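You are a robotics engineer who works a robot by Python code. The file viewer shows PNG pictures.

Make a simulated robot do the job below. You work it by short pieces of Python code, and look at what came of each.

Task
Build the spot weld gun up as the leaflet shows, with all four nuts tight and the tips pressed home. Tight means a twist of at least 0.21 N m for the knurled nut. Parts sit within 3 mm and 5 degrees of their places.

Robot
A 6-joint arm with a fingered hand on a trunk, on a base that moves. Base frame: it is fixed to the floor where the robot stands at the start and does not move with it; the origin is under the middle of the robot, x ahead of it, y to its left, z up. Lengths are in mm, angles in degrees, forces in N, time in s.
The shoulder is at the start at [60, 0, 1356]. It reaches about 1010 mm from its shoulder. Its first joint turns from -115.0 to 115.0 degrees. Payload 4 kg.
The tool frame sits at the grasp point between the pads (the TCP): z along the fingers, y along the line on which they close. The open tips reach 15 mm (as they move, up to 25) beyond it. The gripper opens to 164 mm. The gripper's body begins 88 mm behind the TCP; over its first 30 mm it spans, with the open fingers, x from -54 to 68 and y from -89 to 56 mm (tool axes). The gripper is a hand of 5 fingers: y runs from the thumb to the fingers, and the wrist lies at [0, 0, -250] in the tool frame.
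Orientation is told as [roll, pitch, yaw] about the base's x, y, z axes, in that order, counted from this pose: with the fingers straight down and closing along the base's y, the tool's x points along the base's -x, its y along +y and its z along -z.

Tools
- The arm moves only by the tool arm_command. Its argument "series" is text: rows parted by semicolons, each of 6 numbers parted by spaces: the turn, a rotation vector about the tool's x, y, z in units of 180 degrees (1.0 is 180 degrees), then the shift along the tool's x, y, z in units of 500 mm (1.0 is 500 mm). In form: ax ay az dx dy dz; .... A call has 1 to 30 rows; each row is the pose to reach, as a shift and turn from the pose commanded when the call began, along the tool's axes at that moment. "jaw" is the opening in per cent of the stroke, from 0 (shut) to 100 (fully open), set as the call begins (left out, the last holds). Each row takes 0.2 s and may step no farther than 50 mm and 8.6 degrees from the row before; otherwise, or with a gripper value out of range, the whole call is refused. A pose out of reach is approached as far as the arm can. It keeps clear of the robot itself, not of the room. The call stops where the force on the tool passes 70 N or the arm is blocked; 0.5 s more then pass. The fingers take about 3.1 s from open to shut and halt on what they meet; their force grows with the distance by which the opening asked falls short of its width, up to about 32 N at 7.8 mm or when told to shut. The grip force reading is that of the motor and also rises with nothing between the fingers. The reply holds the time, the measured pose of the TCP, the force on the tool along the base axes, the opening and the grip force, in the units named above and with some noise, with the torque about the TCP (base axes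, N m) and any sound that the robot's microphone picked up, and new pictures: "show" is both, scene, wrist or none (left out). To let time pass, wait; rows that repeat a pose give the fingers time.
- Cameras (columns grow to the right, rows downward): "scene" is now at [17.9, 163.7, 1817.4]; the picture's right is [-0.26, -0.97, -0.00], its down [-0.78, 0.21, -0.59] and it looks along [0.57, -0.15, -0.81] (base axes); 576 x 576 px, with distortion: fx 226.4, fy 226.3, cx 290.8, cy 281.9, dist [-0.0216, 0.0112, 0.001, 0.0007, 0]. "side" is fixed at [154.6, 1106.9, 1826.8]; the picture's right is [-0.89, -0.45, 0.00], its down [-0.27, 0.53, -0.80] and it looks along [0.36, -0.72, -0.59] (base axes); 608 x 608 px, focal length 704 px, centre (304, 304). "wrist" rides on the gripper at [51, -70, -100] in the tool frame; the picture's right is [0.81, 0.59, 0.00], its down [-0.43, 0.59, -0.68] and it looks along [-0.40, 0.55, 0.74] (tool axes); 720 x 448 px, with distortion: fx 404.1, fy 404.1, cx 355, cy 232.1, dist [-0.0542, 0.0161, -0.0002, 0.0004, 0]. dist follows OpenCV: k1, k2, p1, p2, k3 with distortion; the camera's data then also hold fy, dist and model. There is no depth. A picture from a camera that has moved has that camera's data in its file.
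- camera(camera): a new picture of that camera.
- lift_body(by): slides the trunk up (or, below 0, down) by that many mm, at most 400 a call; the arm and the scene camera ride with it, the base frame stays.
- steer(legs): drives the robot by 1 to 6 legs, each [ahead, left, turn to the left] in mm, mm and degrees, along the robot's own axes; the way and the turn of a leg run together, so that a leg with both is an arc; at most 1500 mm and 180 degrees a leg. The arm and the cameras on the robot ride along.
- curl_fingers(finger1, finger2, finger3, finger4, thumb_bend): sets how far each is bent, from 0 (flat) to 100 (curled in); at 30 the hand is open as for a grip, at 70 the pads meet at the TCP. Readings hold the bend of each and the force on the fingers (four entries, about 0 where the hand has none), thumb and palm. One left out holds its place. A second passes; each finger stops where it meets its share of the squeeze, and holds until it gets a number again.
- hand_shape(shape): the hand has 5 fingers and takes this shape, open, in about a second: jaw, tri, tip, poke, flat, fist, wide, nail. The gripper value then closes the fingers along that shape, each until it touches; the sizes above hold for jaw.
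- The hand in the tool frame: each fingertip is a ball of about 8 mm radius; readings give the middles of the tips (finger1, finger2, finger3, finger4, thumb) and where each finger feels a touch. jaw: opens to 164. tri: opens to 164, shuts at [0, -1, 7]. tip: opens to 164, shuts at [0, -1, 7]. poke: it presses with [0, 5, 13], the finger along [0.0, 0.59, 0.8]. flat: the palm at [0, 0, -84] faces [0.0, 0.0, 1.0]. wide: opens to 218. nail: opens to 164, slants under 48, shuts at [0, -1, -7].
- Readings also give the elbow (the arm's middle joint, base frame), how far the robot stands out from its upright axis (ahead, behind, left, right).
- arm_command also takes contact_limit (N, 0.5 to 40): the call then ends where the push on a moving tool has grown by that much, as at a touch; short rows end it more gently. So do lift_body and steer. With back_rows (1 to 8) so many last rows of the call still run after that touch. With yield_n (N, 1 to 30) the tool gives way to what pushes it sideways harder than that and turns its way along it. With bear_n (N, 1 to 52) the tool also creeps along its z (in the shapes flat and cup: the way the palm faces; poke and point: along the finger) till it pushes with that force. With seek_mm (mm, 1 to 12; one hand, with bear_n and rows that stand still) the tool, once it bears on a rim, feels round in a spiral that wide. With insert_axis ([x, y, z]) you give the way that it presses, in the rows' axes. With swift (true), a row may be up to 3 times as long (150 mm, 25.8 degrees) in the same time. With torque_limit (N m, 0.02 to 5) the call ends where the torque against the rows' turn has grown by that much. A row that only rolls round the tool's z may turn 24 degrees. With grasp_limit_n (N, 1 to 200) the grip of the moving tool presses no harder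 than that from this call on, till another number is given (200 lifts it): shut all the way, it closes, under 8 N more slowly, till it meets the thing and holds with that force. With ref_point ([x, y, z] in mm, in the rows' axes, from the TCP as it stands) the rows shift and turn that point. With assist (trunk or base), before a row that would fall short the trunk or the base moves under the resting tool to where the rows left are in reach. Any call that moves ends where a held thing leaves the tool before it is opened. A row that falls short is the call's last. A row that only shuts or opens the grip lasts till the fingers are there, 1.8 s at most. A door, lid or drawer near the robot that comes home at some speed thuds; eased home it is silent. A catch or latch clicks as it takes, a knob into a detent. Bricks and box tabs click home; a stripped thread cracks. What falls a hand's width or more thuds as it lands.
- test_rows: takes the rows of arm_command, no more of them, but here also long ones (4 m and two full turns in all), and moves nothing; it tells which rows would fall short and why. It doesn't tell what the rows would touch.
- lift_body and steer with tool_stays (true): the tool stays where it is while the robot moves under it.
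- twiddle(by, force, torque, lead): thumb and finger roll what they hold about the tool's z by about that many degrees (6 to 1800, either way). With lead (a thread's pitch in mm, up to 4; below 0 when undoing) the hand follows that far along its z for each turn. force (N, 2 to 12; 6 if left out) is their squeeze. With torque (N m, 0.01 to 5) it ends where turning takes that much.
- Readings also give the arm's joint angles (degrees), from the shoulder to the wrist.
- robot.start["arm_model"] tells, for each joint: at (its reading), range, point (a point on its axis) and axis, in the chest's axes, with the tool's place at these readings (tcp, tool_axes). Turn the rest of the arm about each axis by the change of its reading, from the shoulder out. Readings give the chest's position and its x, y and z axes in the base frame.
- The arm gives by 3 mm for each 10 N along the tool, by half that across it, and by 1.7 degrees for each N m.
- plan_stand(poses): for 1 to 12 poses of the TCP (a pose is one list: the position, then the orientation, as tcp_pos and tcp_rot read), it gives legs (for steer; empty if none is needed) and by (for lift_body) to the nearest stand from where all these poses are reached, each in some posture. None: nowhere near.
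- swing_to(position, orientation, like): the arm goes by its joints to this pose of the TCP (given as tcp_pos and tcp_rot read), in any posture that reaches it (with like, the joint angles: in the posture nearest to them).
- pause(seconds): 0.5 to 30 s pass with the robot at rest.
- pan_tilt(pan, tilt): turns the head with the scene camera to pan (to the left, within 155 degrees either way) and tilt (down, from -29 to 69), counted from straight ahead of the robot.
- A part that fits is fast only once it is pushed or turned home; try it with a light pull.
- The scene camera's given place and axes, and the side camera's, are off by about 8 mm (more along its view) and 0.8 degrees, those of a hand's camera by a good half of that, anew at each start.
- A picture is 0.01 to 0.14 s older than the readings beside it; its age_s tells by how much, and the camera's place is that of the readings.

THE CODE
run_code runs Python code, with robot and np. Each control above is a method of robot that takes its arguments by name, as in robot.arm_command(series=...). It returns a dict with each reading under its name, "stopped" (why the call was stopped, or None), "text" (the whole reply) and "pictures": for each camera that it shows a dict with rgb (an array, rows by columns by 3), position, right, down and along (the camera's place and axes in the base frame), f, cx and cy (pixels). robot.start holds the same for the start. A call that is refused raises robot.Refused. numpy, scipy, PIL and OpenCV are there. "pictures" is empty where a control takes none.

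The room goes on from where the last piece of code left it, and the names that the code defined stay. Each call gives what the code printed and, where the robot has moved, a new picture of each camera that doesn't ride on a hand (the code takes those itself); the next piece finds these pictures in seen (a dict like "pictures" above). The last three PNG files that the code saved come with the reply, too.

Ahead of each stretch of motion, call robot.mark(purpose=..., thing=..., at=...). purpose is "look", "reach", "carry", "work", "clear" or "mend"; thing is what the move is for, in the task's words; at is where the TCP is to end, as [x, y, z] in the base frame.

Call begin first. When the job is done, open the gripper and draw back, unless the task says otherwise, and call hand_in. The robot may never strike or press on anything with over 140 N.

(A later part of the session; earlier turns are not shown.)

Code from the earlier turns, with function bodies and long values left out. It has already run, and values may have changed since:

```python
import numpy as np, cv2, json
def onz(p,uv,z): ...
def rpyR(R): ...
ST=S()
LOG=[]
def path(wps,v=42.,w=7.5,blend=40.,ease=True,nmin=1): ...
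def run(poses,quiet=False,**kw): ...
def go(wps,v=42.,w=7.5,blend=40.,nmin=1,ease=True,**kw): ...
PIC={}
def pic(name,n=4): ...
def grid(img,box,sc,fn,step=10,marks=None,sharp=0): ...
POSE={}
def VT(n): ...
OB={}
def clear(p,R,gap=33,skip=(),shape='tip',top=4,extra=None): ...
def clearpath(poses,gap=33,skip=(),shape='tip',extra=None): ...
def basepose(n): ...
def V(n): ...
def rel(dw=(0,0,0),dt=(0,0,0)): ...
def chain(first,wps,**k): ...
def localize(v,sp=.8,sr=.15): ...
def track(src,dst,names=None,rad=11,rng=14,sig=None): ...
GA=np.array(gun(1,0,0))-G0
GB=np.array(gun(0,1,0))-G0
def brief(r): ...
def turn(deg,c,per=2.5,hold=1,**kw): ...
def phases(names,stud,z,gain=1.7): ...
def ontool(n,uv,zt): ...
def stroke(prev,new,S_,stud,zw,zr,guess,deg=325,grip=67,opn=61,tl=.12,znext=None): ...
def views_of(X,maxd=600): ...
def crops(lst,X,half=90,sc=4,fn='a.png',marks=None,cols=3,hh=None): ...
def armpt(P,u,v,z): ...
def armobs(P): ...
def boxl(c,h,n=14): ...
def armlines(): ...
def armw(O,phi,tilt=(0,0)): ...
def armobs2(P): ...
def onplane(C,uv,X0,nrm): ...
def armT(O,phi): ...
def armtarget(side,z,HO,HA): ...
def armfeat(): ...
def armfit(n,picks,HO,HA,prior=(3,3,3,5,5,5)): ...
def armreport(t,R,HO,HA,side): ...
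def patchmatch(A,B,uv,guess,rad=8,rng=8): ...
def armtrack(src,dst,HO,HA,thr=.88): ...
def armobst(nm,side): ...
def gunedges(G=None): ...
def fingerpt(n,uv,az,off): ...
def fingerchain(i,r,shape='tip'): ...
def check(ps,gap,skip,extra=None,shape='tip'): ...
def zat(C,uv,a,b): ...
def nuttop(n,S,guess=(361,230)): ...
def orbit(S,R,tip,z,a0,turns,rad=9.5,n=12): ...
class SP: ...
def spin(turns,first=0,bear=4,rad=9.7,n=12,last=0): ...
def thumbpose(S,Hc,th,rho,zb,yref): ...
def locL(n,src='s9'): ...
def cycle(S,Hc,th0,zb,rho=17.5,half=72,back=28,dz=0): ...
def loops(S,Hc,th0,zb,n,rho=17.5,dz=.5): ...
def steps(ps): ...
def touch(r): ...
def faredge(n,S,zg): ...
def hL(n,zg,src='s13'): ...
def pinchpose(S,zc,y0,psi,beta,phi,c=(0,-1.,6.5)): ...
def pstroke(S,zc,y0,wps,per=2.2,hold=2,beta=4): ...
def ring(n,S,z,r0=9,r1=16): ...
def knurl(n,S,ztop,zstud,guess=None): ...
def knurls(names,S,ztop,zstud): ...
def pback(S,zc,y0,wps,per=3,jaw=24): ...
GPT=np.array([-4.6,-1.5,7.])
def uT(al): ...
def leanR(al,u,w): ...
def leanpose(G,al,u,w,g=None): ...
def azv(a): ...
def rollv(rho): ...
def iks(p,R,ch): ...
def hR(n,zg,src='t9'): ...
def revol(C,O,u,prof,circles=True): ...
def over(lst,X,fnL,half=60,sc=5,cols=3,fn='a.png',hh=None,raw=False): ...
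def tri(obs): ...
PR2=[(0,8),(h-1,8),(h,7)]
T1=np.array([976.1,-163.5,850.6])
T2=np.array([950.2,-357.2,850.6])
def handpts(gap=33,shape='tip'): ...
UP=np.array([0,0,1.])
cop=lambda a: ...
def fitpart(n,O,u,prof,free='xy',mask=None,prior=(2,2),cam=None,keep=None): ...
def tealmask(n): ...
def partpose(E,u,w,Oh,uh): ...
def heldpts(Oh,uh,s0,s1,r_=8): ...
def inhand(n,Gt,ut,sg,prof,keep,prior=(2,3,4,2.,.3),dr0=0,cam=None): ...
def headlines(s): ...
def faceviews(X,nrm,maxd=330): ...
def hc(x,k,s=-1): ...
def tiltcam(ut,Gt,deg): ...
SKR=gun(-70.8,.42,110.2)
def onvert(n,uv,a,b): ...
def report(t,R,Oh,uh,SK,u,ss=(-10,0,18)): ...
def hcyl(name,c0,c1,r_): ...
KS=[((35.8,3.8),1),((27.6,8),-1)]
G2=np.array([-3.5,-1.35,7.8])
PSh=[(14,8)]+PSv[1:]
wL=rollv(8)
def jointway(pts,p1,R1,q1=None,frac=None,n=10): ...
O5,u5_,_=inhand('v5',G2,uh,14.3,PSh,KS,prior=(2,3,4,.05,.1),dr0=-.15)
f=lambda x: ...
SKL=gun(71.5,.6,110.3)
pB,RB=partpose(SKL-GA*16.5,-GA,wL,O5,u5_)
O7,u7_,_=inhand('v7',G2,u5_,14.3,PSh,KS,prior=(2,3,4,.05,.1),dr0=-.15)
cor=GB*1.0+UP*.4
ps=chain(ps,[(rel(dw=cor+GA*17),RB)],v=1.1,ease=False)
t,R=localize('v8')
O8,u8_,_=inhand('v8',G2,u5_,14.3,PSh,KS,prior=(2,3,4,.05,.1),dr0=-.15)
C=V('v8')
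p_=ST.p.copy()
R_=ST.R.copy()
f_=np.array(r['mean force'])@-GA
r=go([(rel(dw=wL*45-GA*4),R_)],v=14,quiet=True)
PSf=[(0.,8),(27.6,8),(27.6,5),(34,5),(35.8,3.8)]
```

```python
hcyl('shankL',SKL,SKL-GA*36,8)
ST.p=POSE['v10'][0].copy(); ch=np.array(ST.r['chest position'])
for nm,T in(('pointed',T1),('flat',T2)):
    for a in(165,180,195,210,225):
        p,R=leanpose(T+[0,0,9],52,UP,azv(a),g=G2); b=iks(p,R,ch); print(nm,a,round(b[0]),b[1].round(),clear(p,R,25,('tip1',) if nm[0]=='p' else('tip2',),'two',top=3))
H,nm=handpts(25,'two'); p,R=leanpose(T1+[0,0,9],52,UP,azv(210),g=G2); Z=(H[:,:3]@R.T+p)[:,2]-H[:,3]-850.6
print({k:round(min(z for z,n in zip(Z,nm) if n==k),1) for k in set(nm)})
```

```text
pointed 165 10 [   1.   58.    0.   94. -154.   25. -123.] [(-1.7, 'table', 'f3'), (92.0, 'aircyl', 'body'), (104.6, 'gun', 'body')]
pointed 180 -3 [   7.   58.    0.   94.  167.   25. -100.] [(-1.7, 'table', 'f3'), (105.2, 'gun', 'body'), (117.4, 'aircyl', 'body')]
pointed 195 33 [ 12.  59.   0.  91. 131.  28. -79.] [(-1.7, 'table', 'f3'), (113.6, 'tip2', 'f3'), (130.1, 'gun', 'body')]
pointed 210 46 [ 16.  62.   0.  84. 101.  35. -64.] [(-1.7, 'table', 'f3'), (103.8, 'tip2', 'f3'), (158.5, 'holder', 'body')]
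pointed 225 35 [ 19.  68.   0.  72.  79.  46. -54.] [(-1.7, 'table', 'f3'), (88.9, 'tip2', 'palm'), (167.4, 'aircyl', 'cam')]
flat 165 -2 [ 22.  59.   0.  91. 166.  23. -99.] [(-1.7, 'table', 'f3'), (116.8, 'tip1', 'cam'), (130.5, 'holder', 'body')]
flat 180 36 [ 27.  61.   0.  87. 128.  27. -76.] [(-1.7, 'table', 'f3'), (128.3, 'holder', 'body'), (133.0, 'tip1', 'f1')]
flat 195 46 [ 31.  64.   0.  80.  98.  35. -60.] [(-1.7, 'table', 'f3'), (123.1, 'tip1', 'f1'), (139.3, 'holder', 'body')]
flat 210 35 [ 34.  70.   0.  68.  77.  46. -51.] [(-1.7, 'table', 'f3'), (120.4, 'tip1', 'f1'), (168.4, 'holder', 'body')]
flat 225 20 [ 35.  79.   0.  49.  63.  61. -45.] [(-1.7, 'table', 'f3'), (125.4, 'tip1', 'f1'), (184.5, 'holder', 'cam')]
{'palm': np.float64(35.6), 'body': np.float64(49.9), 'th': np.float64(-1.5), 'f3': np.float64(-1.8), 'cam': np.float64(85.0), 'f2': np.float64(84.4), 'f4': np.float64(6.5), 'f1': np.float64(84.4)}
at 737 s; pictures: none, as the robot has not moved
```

```python
AT=52
pT,RT=leanpose(T1+[0,0,9.5],AT,UP,azv(215),g=G2)
wp,q1=jointway([rel(dw=(25,-5,45)),[830,-40,1090],pT+[-15,8,110]],pT+[0,0,26],RT,frac=[.03,.55,.96])
ps=path(wp,v=36,w=7.5,blend=50); print(steps(ps))
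c,ok=check(ps,25,(),shape='two'); assert c>5 and ok
robot.mark(purpose='reach',thing='pointed tip',at=pT.tolist())
r=robot.curl_fingers(finger3=63.5,thumb_bend=63.5); ST.r=r
r=run(ps,quiet=True); brief(r); print(r['fingertips'][2],r['fingertips'][4],r['joint angles'])
pic('w1'); t,R=basepose('w1'); print(t-ST.p)
PR1=[(0,8),(10,8),(18.2,3.2)]
over(['w1'],T1+[0,0,15],lambda C:revol(C,T1,UP,PR1),half=100,hh=70,sc=5)
```

```text
7.4195305451916145
24 rows [(6.5, 'aRhead', 'f2', 3), (10.2, 'tip1', 'f3', 23), (14.5, 'shankR', 'f2', 3), (24.8, 'table', 'f3', 23), (33.7, 'aLhead', 'th', 0)] | ik True min [ -7.   9.   0.  82.  46.  39. -58.] max [ 17.  61.   0. 124.  91.  59. 142.]
t 743.7 | stop None | pos [977.6, -163.8, 894.7] rot [21.6, 48.9, -116.9] j6 -57.5 | F [0.1, 0.0, 0.3] T [0.01, 0.0, 0.03] | gap 94.8 bend [10.0, 10.0, 63.0, 100.0, 63.0] ff [0.1, 0.0, 0.1, 0.0, 0.0, 0.1] | 
[-12.9, 17.9, 6.9] [-0.2, -23.3, 7.0] [17.4, 60.5, 0.0, 81.9, 91.1, 38.7, -57.5]
[4.27 1.94 0.66]
at 744 s; pictures: scene, side, a.png
```

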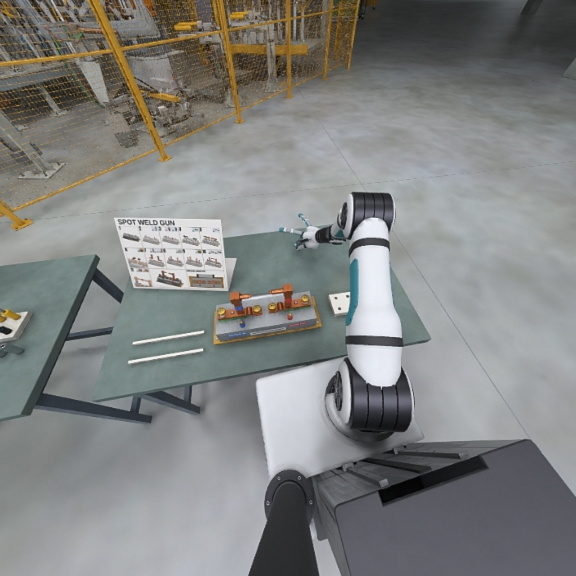

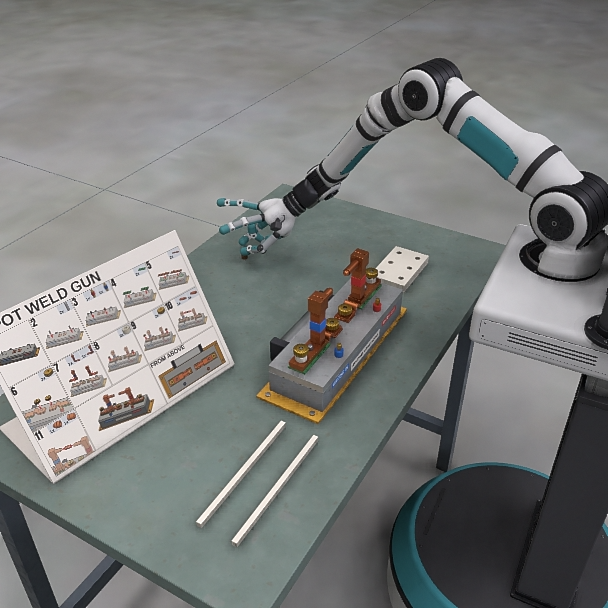

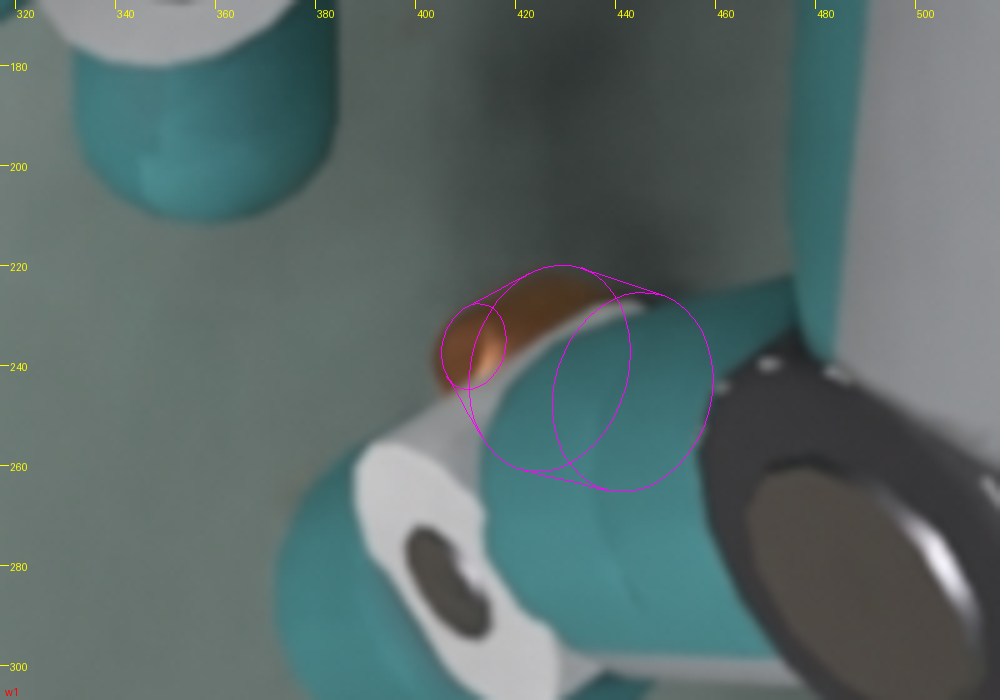

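```python
X=onz(V('w1'),(410.8,237.6),868.9); print(X); T1n=np.r_[.5*(X[:2]+T1[:2]),850.6]
ST.p=t.copy(); pT,_=leanpose(T1n+[0,0,9.5],AT,UP,azv(215),g=G2)
r=go([(pT+[0,0,19],RT),(pT+[0,0,4],RT)],v=6,blend=5,contact_limit=3,quiet=True); brief(r)
pic('w2'); t,R=basepose('w2'); print(t-ST.p)
KP=[((18.2,3.2),1)]
Op,_,_=inhand('w2',T1n+[0,0,12],UP,12,[(2,8),(10,8),(18.2,3.2)],KP,prior=(2,2,.05,.05,.1),dr0=-.15,cam=V('w2')); print(Op-T1n,R.T@(Op+[0,0,9.5+4]-t))
over(['w2'],T1+[0,0,12],lambda C:revol(C,Op,UP,PR1),half=100,hh=70,sc=5)
```

```text
[ 976.42 -163.02  868.9 ]
t 745.3 | stop None | pos [970.9, -163.7, 871.5] rot [21.6, 48.9, -117.0] j6 -60.6 | F [0.6, -0.5, -0.2] T [-0.04, -0.05, 0.01] | gap 94.8 bend [10.0, 10.0, 63.0, 100.0, 63.0] ff [0.0, 0.0, 0.0, 0.0, 0.0, 0.0] | 
[-1.95  1.3   0.7 ]
edges 52 / 56 median|e| 0.3 x [ 1.12  0.89  0.   -0.   -0.01] sd [0.04 0.08 0.05 0.05 0.05]
[0.33 1.07 0.89] [-2.86  0.48  9.03]
at 745 s; pictures: scene, side, a.png
```

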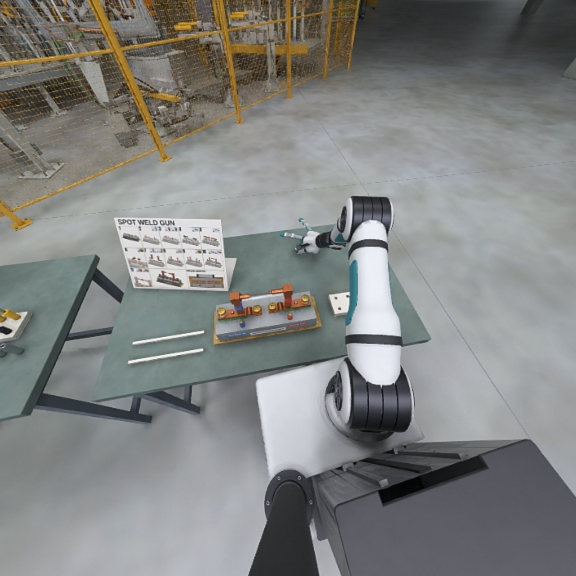

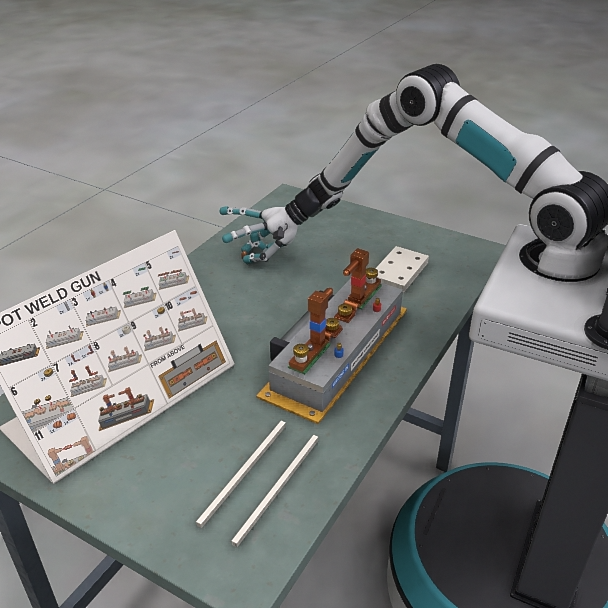

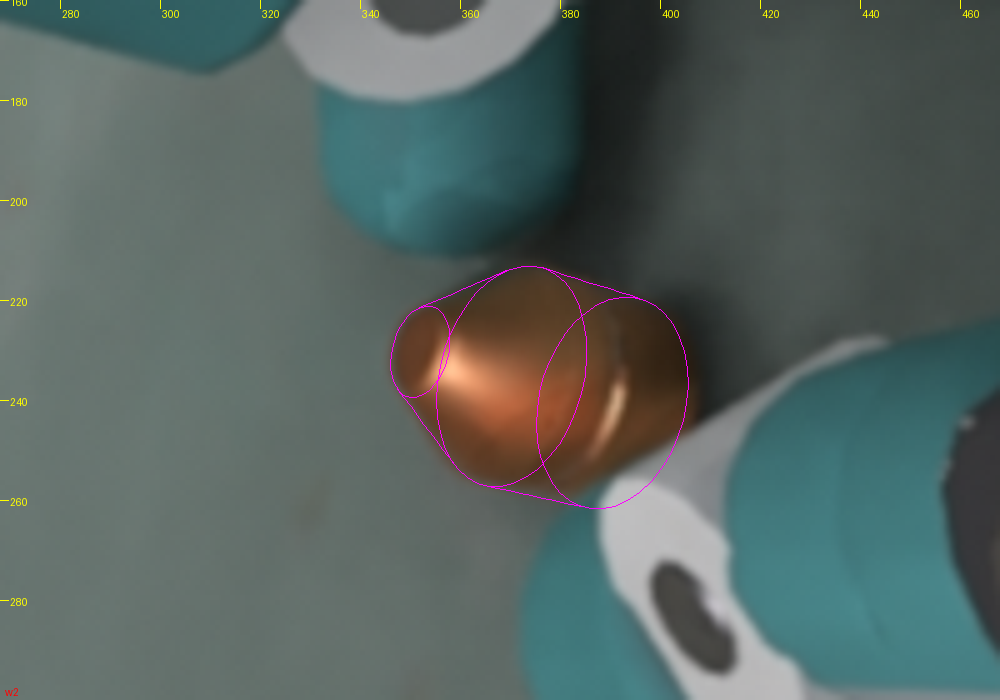

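```python
import inspect
print(PR1,PR2,GPT,AT)
pic('w2b')
t,R=basepose('w2b'); print(t,rpyR(R),ST.p)
g=R.T@(Op+UP*8.5-t); print('g',g, 'up in tool',R.T@UP)
print(ST.r['text'])
over(['w2b'],Op+UP*9,lambda C:revol(C,Op,UP,PR1),half=90,hh=70,sc=5,cols=1)
```

```text
[(0, 8), (10, 8), (18.2, 3.2)] [(0, 8), (np.float64(17.378747268083316), 8), (np.float64(18.378747268083316), 7)] [-4.6 -1.5  7. ] 52
[ 971.28 -164.32  872.55] [  21.6    48.86 -116.91] [ 973.23 -165.63  871.85]
g [-6.63 -0.74 12.09] up in tool [ 0.75  0.24 -0.61]
t: 745.3
tcp_pos: [970.9, -163.7, 871.5]
tcp_rot: [21.6, 48.9, -117.0]
ft_force: [0.6, -0.5, -0.2]
torque: [-0.04, -0.05, 0.01]
finger_gap: 94.8
gripper_force: 0.2
shape: fingers
bend: [10.0, 10.0, 63.0, 100.0, 63.0]
finger forces: [0.0, 0.0, 0.0, 0.0, 0.0, 0.0]
fingertips: [[107.9, -34.4, -8.3], [66.3, 92.7, -8.2], [-12.9, 17.9, 6.9], [19.5, 5.3, -46.7], [-0.2, -23.3, 7.0]]
joint angles: [17.7, 62.7, 0.0, 81.6, 93.3, 39.0, -60.6]
elbow: [552.0, -199.9, 1330.1]
joints allow a turn about the tool's z of: [230.0, -110.0]
trunk travel left (down, up): [-733.0, 257.0]
robot x, y, heading: [174.6, -103.7, 0.4]
stands out: [886.0, 349.0, 308.0, 308.0]
chest position: [178.6, -103.3, 1204.0]
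chest axes: [[1.0, 0.0092, -0.0022], [-0.0092, 1.0, -0.0001], [0.0022, 0.0002, 1.0]]
head pan, tilt: [-14.9, 53.9]
at 745 s; pictures: a.png
```

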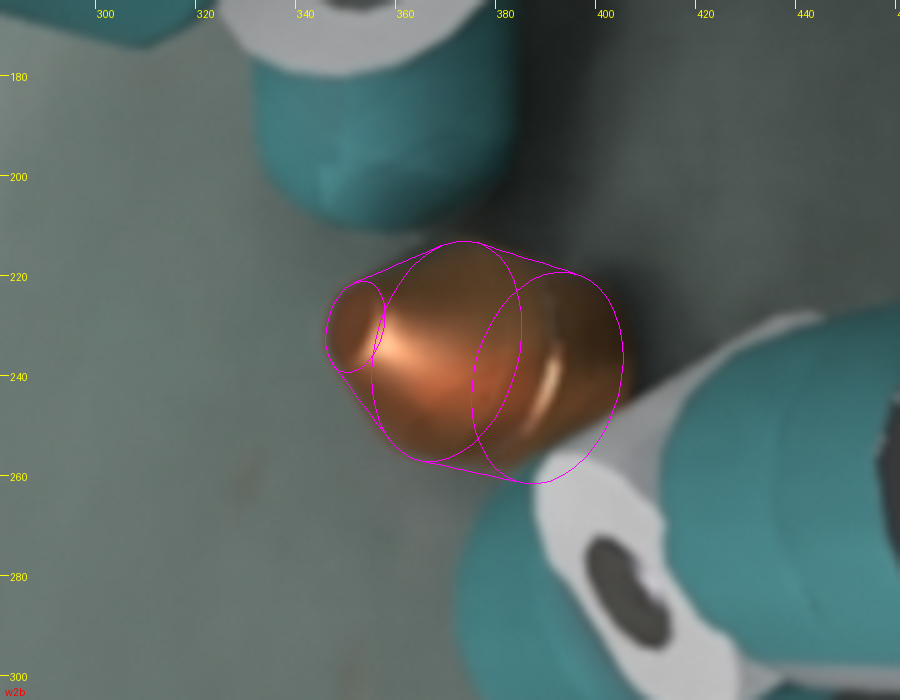

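```python
up_t=R.T@UP
d5=(G2-g)@up_t; dh=R@(g+up_t*d5-G2); print('down',d5,'side',dh)
robot.mark(purpose='reach',thing='pointed tip',at=list(np.round(t+dh-UP*d5,1)))
p0=ST.p.copy(); Rc=ST.R.copy()
ps=[(p0+dh*.6-UP*1.2,Rc),(p0+dh-UP*2.4,Rc)]+[(p0+dh-UP*z,Rc) for z in (3.2,4.0,4.8,5.6,6.4)]
r=run(ps,quiet=True,contact_limit=2); brief(r); print(touch(r))
pic('w3'); t,R=basepose('w3'); print(t, R.T@(Op+UP*8.5-t))
over(['w3'],Op+UP*9,lambda C:revol(C,Op,UP,PR1),half=90,hh=70,sc=5,cols=1)
```

```text
down 4.8322698764273735 side [ 2.27 -0.28  0.  ]
t 747.0 | stop stopped in row 6: the force on the tool changed by as much as was asked; the commanded pose now lies on the row's line, as far along as the tool got | pos [974.6, -165.9, 869.5] rot [21.6, 48.8, -117.0] j6 -60.3 | F [0.3, 0.8, 1.3] T [0.04, -0.01, -0.02] | gap 94.9 bend [10.0, 10.0, 63.0, 100.0, 63.0] ff [0.0, 0.1, 0.1, 0.0, 0.8, 0.0] | 
[-, -, -, -, [-5.3, -24.3, 17.3]]
[ 974.2  -165.82  869.49] [-4.31 -3.05  9.02]
at 747 s; pictures: scene, side, a.png
```

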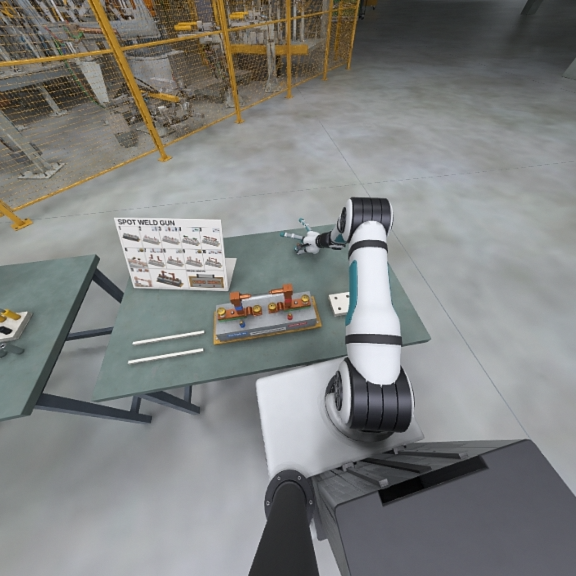

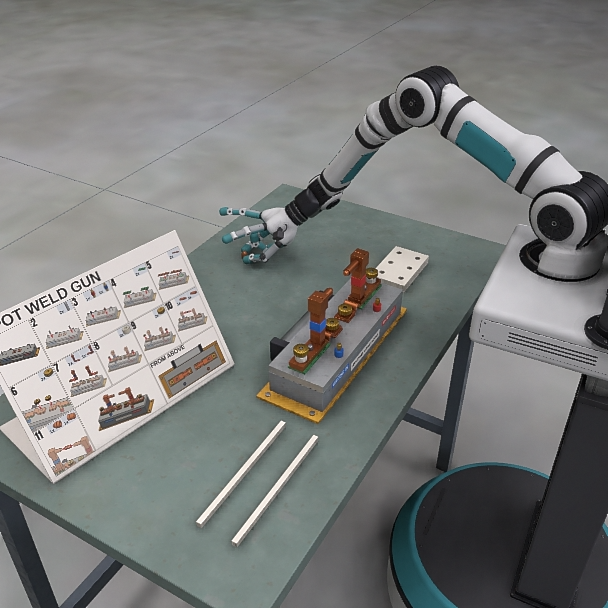

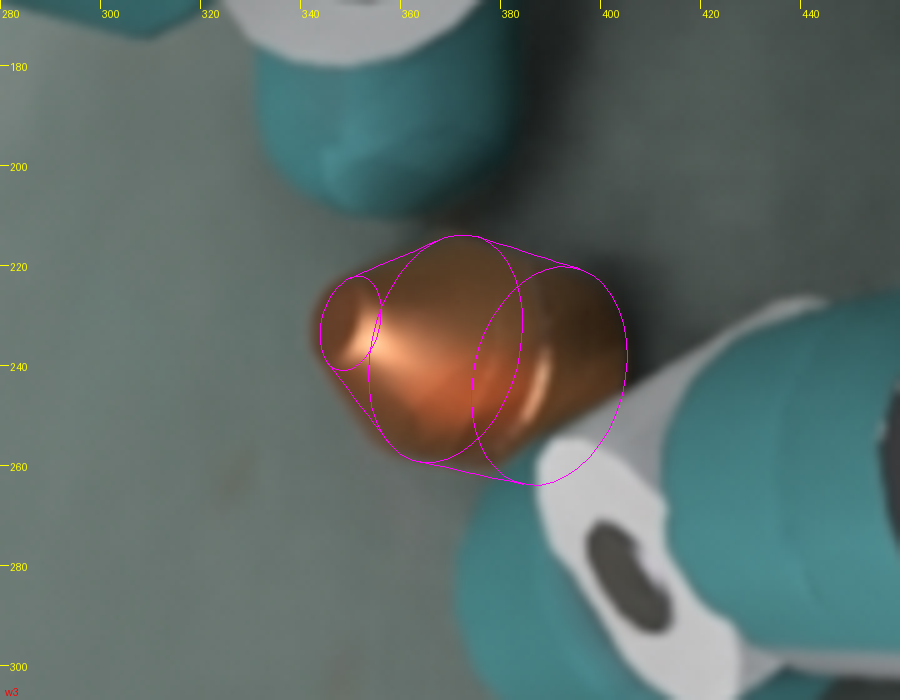

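```python
robot.mark(purpose='reach',thing='pointed tip',at=list(np.round(ST.p,1)))
r=robot.curl_fingers(finger3=68,thumb_bend=68); ST.r=r; brief(r); print(touch(r)); print(r['fingertips'])
pic('w4'); t,R=basepose('w4'); print(t)
KP=[((18.2,3.2),1)]
Oh,uh,dr=inhand('w4',G2,R.T@UP,8.5,PR1,KP,prior=(2,3,4,.05,.1),dr0=-.15); print(Oh,uh,R@uh,t+R@Oh)
over(['w4'],t+R@(Oh+uh*9),lambda C:revol(C,t+R@Oh,R@uh,PR1),half=90,hh=70,sc=5,cols=1)
```

```text
t 748.1 | stop None | pos [974.8, -166.0, 870.0] rot [21.6, 48.9, -116.9] j6 -60.4 | F [0.2, -0.08, 0.61] T [0.0, 0.01, -0.01] | gap 96.4 bend [10.0, 10.0, 68.0, 100.0, 70.0] ff [0.0, 0.0, 7.3, 0.1, 7.2, 0.0] | 
[-, -, [-5.5, 5.0, 9.1], -, [-0.6, -11.2, 11.2]]
[[107.9, -34.4, -8.3], [66.3, 92.7, -8.2], [-6.0, 9.9, 7.5], [19.5, 5.3, -46.7], [0.4, -16.0, 9.8]]
[ 974.34 -165.95  870.  ]
edges 5 / 56 median|e| 0.03 x [-0.88  0.86  2.23  0.   -0.  ] sd [0.27 0.51 4.1  0.05 0.1 ]
[-10.01  -2.69  11.73] [ 0.78  0.23 -0.59] [0.01 0.04 1.  ] [ 977.04 -164.66  854.63]
at 748 s; pictures: scene, side, a.png
```

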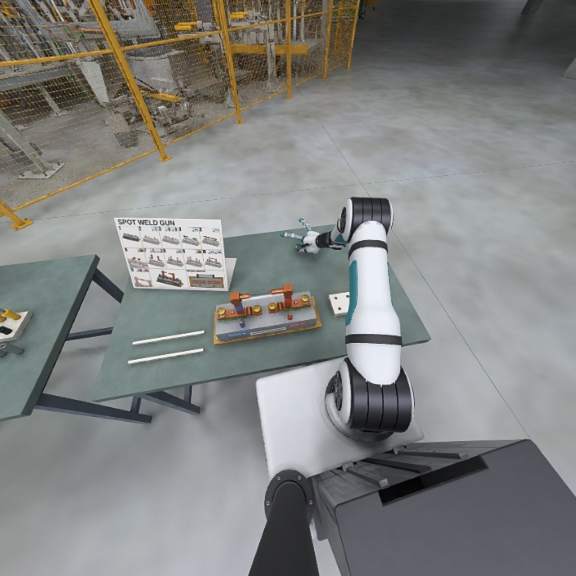

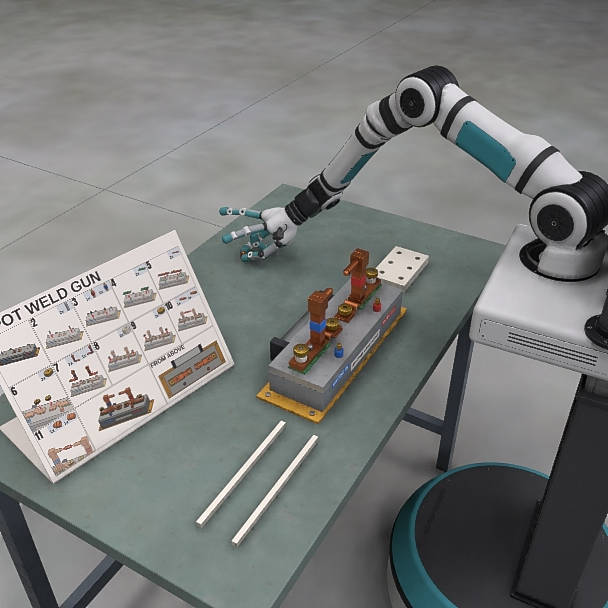

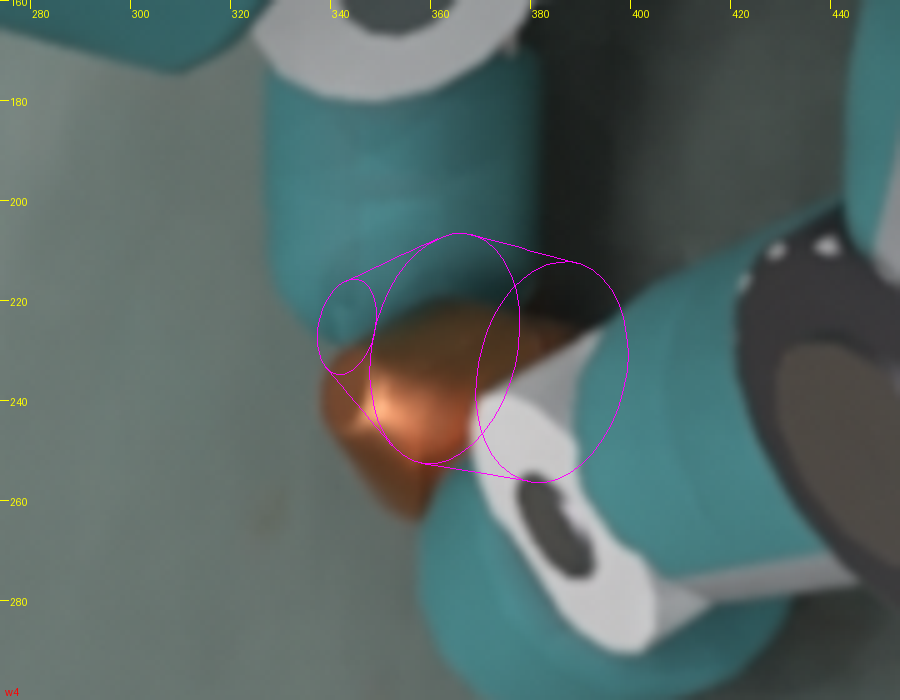

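```python
Gc=np.array([-3.05,-3.1,10.15]); ut=R.T@UP
for sg in (8.5,):
    Oh,uh,dr=inhand('w4',Gc,ut,sg,PR1,KP,prior=(2,3,.05,.05,.1),dr0=-.15); print(Oh,uh,R@uh,t+R@Oh)
    Oh2,uh2,dr=inhand('w4',Oh+uh*sg,ut,sg,PR1,KP,prior=(2,3,5,.05,.1),dr0=-.15); print(Oh2,uh2,R@uh2,t+R@Oh2)
over(['w4'],t+R@(Oh+uh*9),lambda C:revol(C,t+R@Oh,R@uh,PR1),half=50,hh=45,sc=9,cols=1)
over(['w4'],t+R@(Oh+uh*9),lambda C:revol(C,t+R@Oh,R@uh,PR1),half=50,hh=45,sc=9,cols=1,raw=True,fn='b.png')
```

```text
edges 25 / 56 median|e| 0.12 x [ 1.03  1.01 -0.01 -0.    0.13] sd [0.07 0.12 0.05 0.05 0.09]
[-8.02 -5.39 15.36] [ 0.75  0.24 -0.61] [-0. -0.  1.] [ 978.08 -160.02  853.26]
edges 25 / 56 median|e| 0.12 x [ 0.09 -0.06 -1.45 -0.    0.21] sd [0.09 0.13 0.77 0.05 0.11]
[-7.87 -5.55 15.58] [ 0.74  0.25 -0.63] [-0.01 -0.02  1.  ] [ 978.15 -159.73  853.2 ]
at 748 s; pictures: a.png, b.png
```

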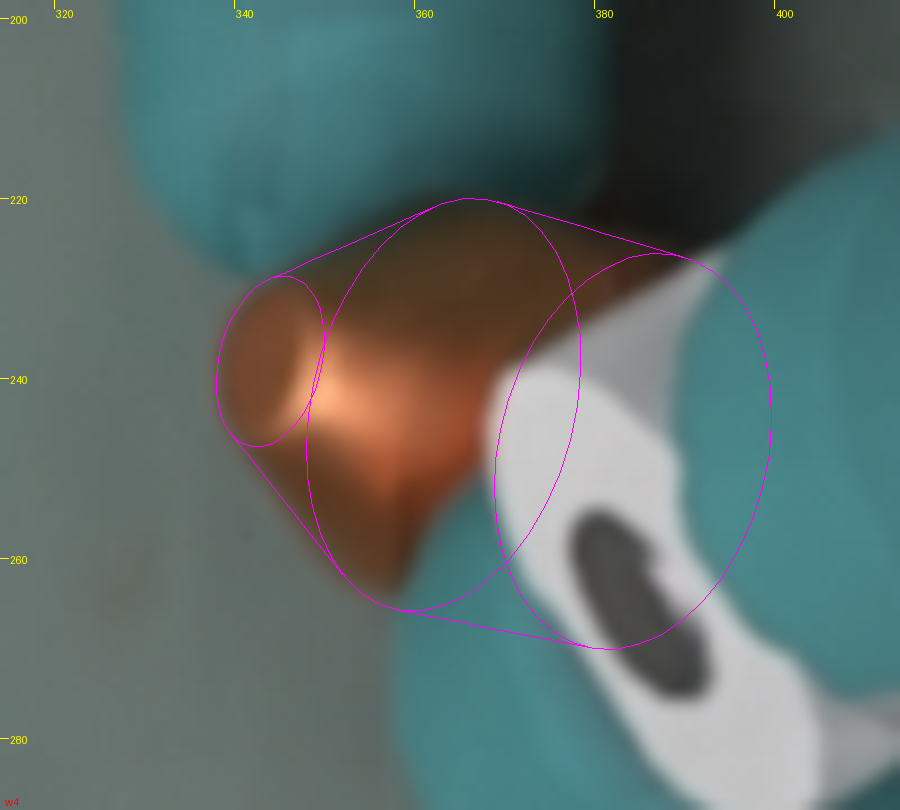

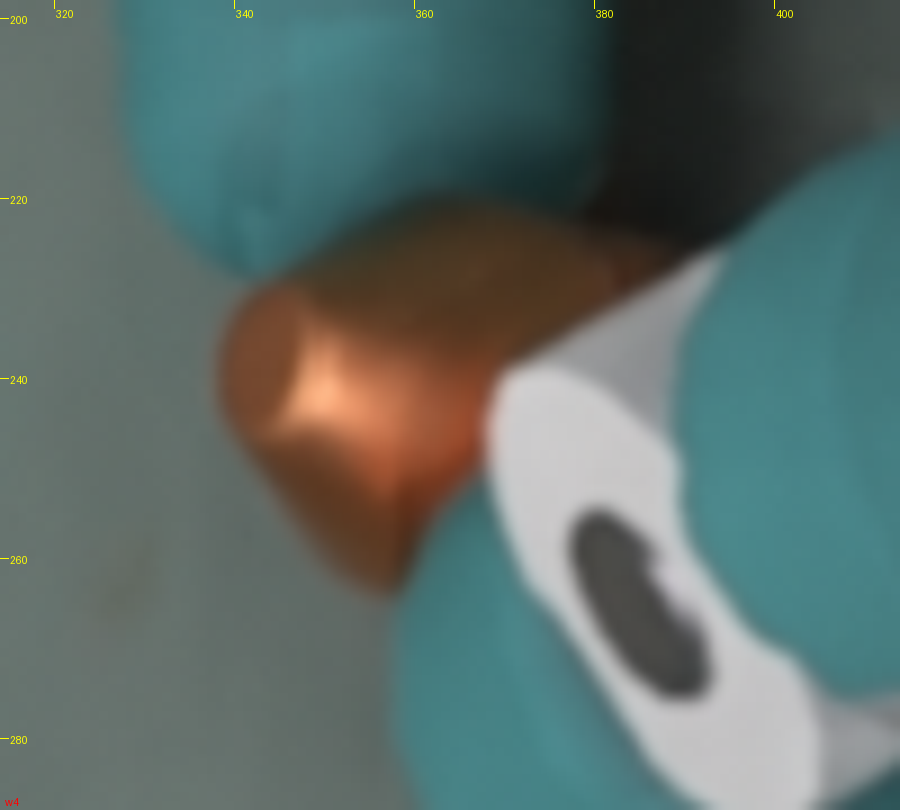

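```python
for rr in LOG[-75:]:
    if rr.get('shape')=='fingers' and rr['finger forces'][2]>3 and rr['bend'][3]>95:
        print(rr['t'],rr['bend'][2],rr['bend'][4],rr['finger forces'][2],rr['fingertips'][2],rr['fingertips'][4],touch(rr))
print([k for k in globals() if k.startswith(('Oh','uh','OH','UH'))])
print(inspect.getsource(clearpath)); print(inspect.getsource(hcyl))
```

```text
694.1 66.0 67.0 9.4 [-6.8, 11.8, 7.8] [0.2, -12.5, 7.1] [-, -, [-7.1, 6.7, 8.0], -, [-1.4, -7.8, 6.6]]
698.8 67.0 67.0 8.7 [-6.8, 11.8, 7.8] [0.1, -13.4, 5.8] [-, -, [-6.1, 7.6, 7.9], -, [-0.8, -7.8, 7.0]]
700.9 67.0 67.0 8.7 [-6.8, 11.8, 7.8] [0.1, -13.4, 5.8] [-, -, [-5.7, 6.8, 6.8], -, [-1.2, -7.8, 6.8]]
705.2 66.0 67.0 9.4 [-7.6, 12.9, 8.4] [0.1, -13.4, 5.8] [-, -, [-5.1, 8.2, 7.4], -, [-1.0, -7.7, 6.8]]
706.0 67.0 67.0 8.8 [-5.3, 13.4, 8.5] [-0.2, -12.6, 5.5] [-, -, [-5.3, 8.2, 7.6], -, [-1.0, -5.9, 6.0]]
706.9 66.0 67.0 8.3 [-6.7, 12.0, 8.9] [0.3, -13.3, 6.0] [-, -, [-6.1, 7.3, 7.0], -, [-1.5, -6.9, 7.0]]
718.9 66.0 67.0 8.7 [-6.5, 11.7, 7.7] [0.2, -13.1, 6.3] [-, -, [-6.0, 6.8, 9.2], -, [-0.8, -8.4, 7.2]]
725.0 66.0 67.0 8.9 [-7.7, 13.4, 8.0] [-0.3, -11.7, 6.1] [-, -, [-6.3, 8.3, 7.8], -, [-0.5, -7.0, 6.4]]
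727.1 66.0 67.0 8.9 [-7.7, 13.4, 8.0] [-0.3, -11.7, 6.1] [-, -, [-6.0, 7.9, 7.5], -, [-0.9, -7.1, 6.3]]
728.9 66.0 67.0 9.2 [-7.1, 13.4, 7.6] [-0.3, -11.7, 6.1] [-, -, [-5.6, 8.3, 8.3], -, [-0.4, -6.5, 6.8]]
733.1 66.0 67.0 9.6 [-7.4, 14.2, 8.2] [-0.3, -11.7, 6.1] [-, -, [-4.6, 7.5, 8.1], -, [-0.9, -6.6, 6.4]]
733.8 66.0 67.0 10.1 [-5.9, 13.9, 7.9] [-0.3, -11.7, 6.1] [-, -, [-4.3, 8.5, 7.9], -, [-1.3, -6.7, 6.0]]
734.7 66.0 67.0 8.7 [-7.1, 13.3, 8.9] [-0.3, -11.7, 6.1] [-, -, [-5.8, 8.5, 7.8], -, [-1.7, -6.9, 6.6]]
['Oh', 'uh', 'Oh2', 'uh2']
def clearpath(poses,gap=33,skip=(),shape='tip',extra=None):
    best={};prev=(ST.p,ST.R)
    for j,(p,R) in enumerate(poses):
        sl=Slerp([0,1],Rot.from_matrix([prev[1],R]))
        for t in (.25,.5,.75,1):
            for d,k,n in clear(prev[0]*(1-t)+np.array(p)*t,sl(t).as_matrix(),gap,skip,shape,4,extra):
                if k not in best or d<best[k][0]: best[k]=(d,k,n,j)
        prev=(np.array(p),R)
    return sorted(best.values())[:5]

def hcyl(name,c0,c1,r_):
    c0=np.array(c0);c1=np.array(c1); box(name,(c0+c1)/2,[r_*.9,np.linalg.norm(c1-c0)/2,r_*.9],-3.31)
at 748 s; pictures: none, as the robot has not moved
```

```python
Oh=Oh2*0+Oh; 
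OB.pop('tip1',None)
HP=heldpts(Oh,uh,0,18.2)
ch=np.array(ST.r['chest position'])
for rho in (-30,-20,-12,0,10,20):
    w_=rollv(rho); out=[]
    for s in (40,48,54):
        p1,R1=partpose(SKR+GA*s,GA,w_,Oh,uh)
        out.append([(round(d,1),k,n) for d,k,n in clear(p1,R1,12,('shankR',),'two',4,None)[:2]])
    print(rho,iks(p1,R1,ch)[0] if False else '',np.round(iks(p1,R1,ch)[1]),out)
print(ST.r['joint angles'])
```

```text
-30  [-48.  21.   0. 123. -50.  65.  78.] [[(13.1, 'fitBg2', 'f1'), (13.1, 'shankL', 'f4')], [(7.7, 'fitBg2', 'f1'), (12.6, 'shankL', 'f4')], [(5.0, 'fitBg2', 'f1'), (12.6, 'aLpost', 'f1')]]
-20  [-45.  22.   0. 120. -42.  66.  64.] [[(14.0, 'fitBg2', 'f1'), (14.1, 'shankL', 'f4')], [(9.5, 'fitBg2', 'f1'), (13.6, 'shankL', 'f4')], [(7.8, 'fitBg2', 'f1'), (13.6, 'shankL', 'f4')]]
-12  [-42.  23.   0. 116. -36.  68.  54.] [[(14.9, 'shankL', 'f4'), (18.3, 'aLhead', 'f1')], [(14.4, 'shankL', 'f4'), (16.3, 'fitBg2', 'f1')], [(14.4, 'shankL', 'f4'), (14.9, 'fitBg2', 'f1')]]
0  [-39.  26.   0. 110. -28.  73.  40.] [[(15.0, 'shankL', 'f4'), (16.4, 'aLhead', 'f1')], [(14.5, 'shankL', 'f4'), (16.4, 'aLhead', 'f1')], [(14.5, 'shankL', 'f4'), (16.4, 'aLhead', 'f1')]]
10  [-36.  30.   0. 104. -23.  79.  30.] [[(14.1, 'shankL', 'f4'), (15.6, 'aLhead', 'f1')], [(13.6, 'shankL', 'f4'), (15.6, 'aLhead', 'f1')], [(13.6, 'shankL', 'f4'), (15.6, 'aLhead', 'f1')]]
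20  [-34.  35.   0.  99. -19.  85.  21.] [[(13.0, 'shankL', 'f4'), (15.5, 'aLhead', 'f1')], [(12.5, 'shankL', 'f4'), (15.5, 'aLhead', 'f1')], [(12.5, 'shankL', 'f4'), (15.5, 'aLhead', 'f1')]]
[17.7, 63.3, 0.0, 80.8, 93.1, 39.0, -60.4]
at 748 s; pictures: none, as the robot has not moved
```

```python
robot.mark(purpose='carry',thing='pointed tip',at=list(np.round(rel((0,0,24)),1)))
p0=ST.p.copy(); Rc=ST.R.copy()
r=run([(p0+UP*z,Rc) for z in (3,8,16,24)],quiet=True); brief(r); print(touch(r),r['fingertips'])
pic('w5'); t,R=basepose('w5'); print(t)
Oh5,uh5,dr=inhand('w5',Oh+uh*8.5,uh,8.5,PR1,KP,prior=(2,3,5,.05,.1),dr0=-.05); print(Oh5,uh5,R@uh5)
over(['w5'],t+R@(Oh5+uh5*9),lambda C:revol(C,t+R@Oh5,R@uh5,PR1),half=50,hh=45,sc=9,cols=1)
over(['w5'],t+R@(Oh5+uh5*9),lambda C:revol(C,t+R@Oh,R@uh,PR1),half=50,hh=45,sc=9,cols=1,raw=True,fn='b.png')
```

```text
t 750.0 | stop None | pos [973.1, -164.6, 892.6] rot [21.6, 48.7, -116.9] j6 -58.4 | F [-1.3, -0.3, 0.1] T [0.01, 0.01, -0.01] | gap 96.4 bend [10.0, 10.0, 68.0, 100.0, 70.0] ff [0.0, 0.0, 6.7, 0.1, 6.8, 0.0] | 
[-, -, [-4.8, 2.8, 7.6], -, [-0.7, -10.7, 9.3]] [[107.9, -34.4, -8.3], [66.3, 92.7, -8.2], [-6.6, 8.8, 6.8], [19.5, 5.3, -46.7], [-0.4, -17.5, 9.6]]
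[ 973.08 -165.08  893.16]
edges 19 / 56 median|e| 0.3 x [ 0.15 -1.11 -3.42 -0.    0.09] sd [0.14 0.41 1.05 0.05 0.13]
[-8.38 -5.99 16.47] [ 0.71  0.27 -0.65] [-0.01 -0.06  1.  ]
at 750 s; pictures: scene, side, a.png, b.png
```

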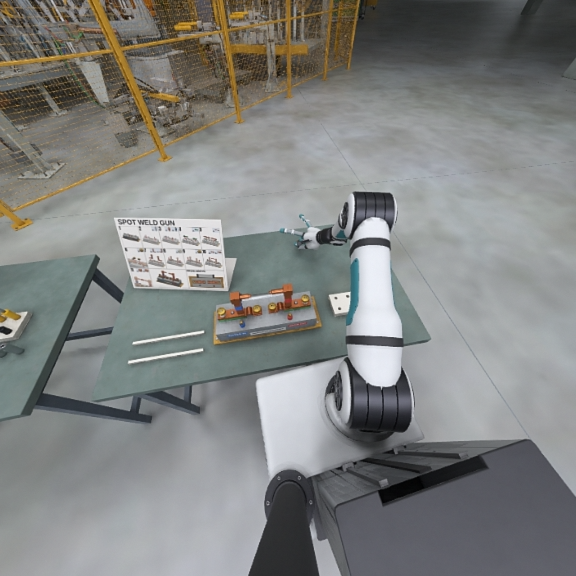

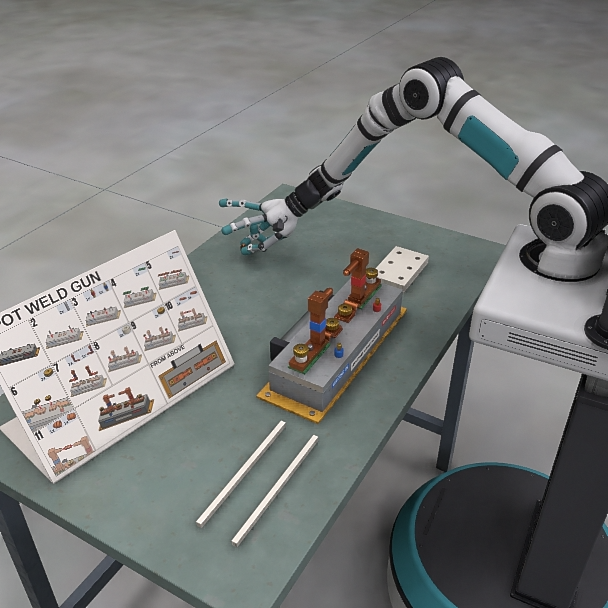

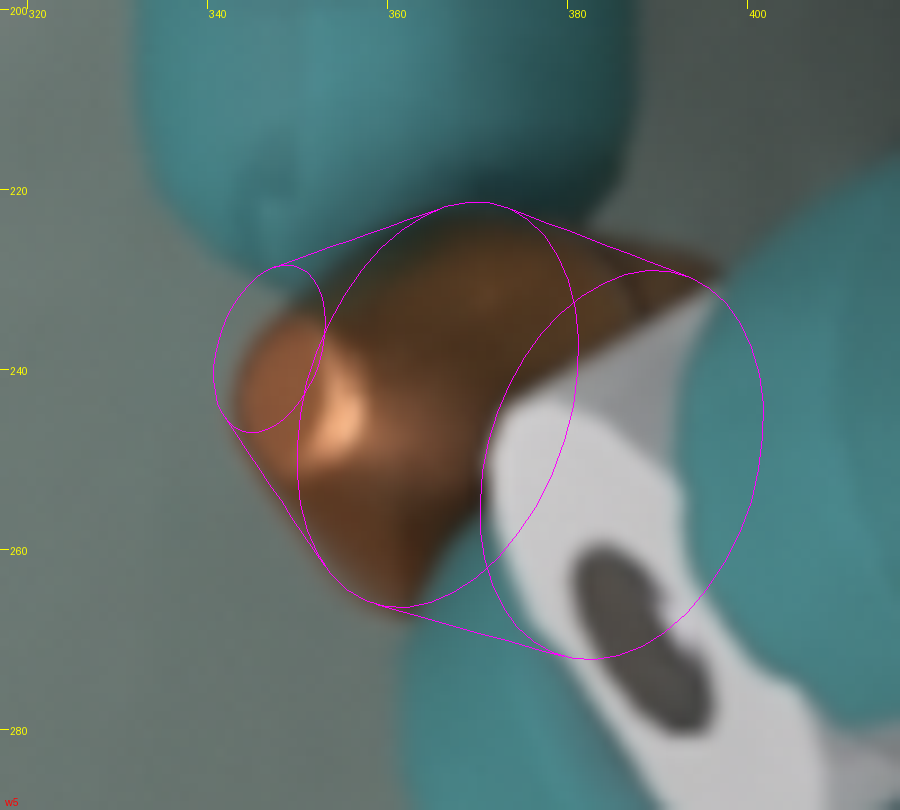

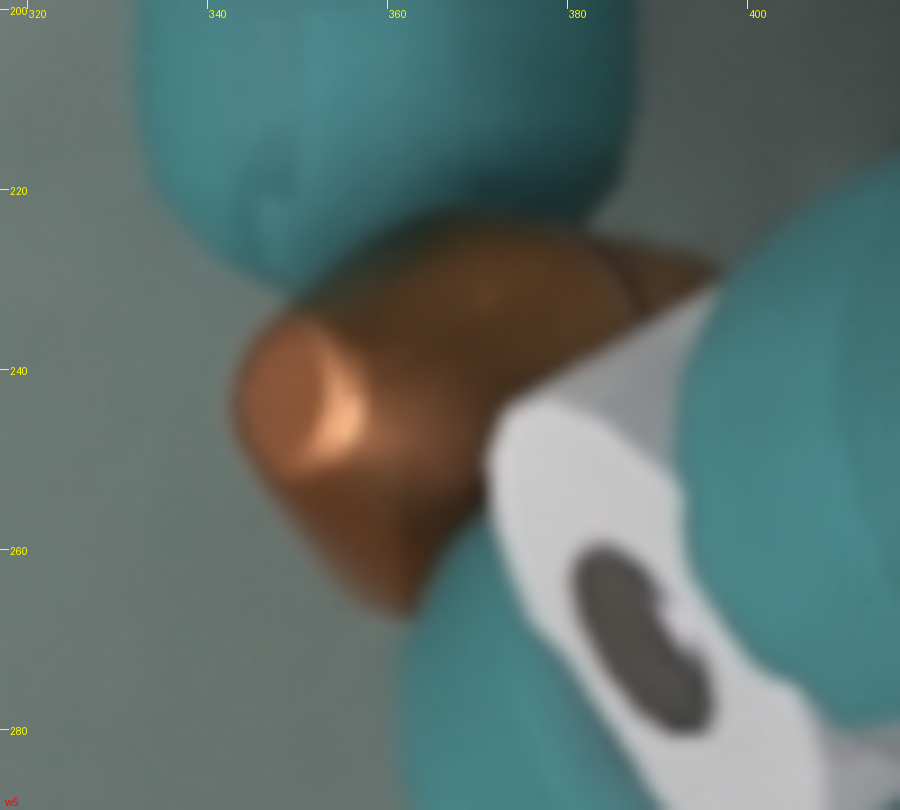

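```python
C=VT('w5')
im=PIC['w5']['rgb']
b=(335,212,405,276)
sub=im[b[1]:b[3],b[0]:b[2]].astype(np.float32)
sub=np.clip((sub/140)**.7*255,0,255).astype(np.uint8)
full=im.copy(); full[b[1]:b[3],b[0]:b[2]]=sub
grid(full,b,14,'a.png',step=5)
```

```text
at 750 s; pictures: a.png
```

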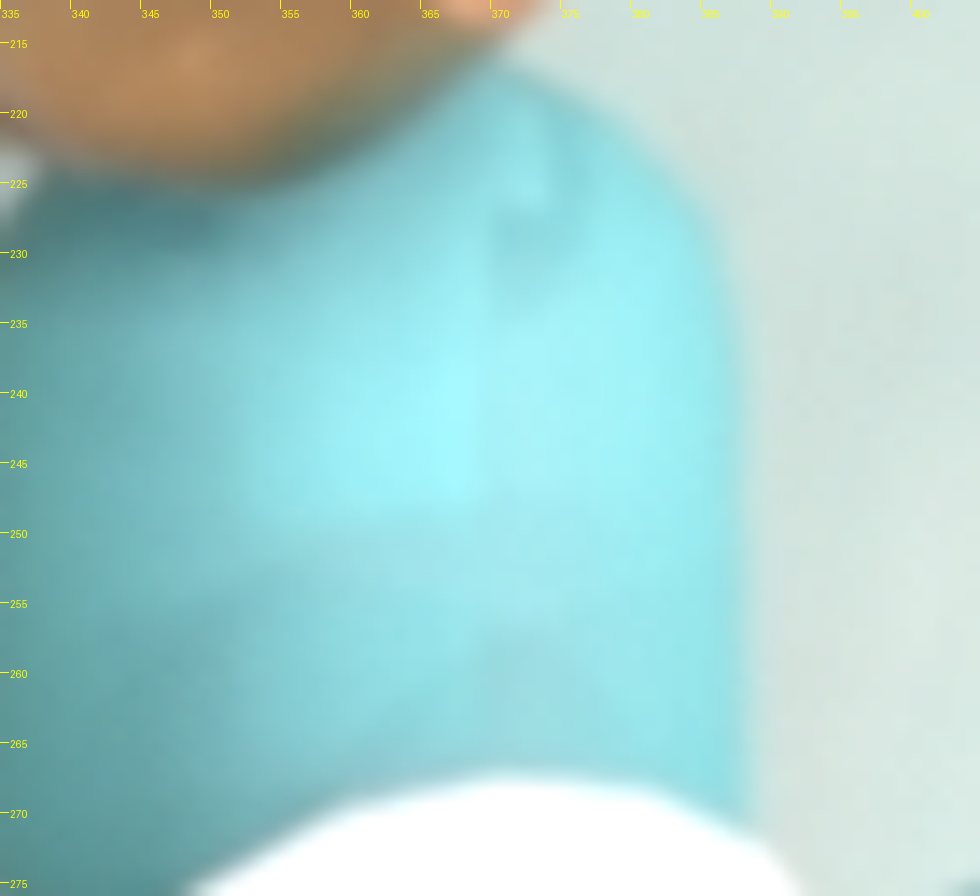

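```python
def bright(n,b,sc,marks=None,top=140,gam=.7,step=5):
    im=V(n)['rgb'].astype(np.float32); im=np.clip((im/top)**gam*255,0,255).astype(np.uint8)
    return grid(im,b,sc,None,step=step,marks=marks)
b=(332,212,404,276)
bright('w5',b,14).save('a.png'); bright('w4',b,14).save('b.png'); bright('w2b',(340,206,412,270),14).save('c.png')
```

```text
at 750 s; pictures: a.png, b.png, c.png
```

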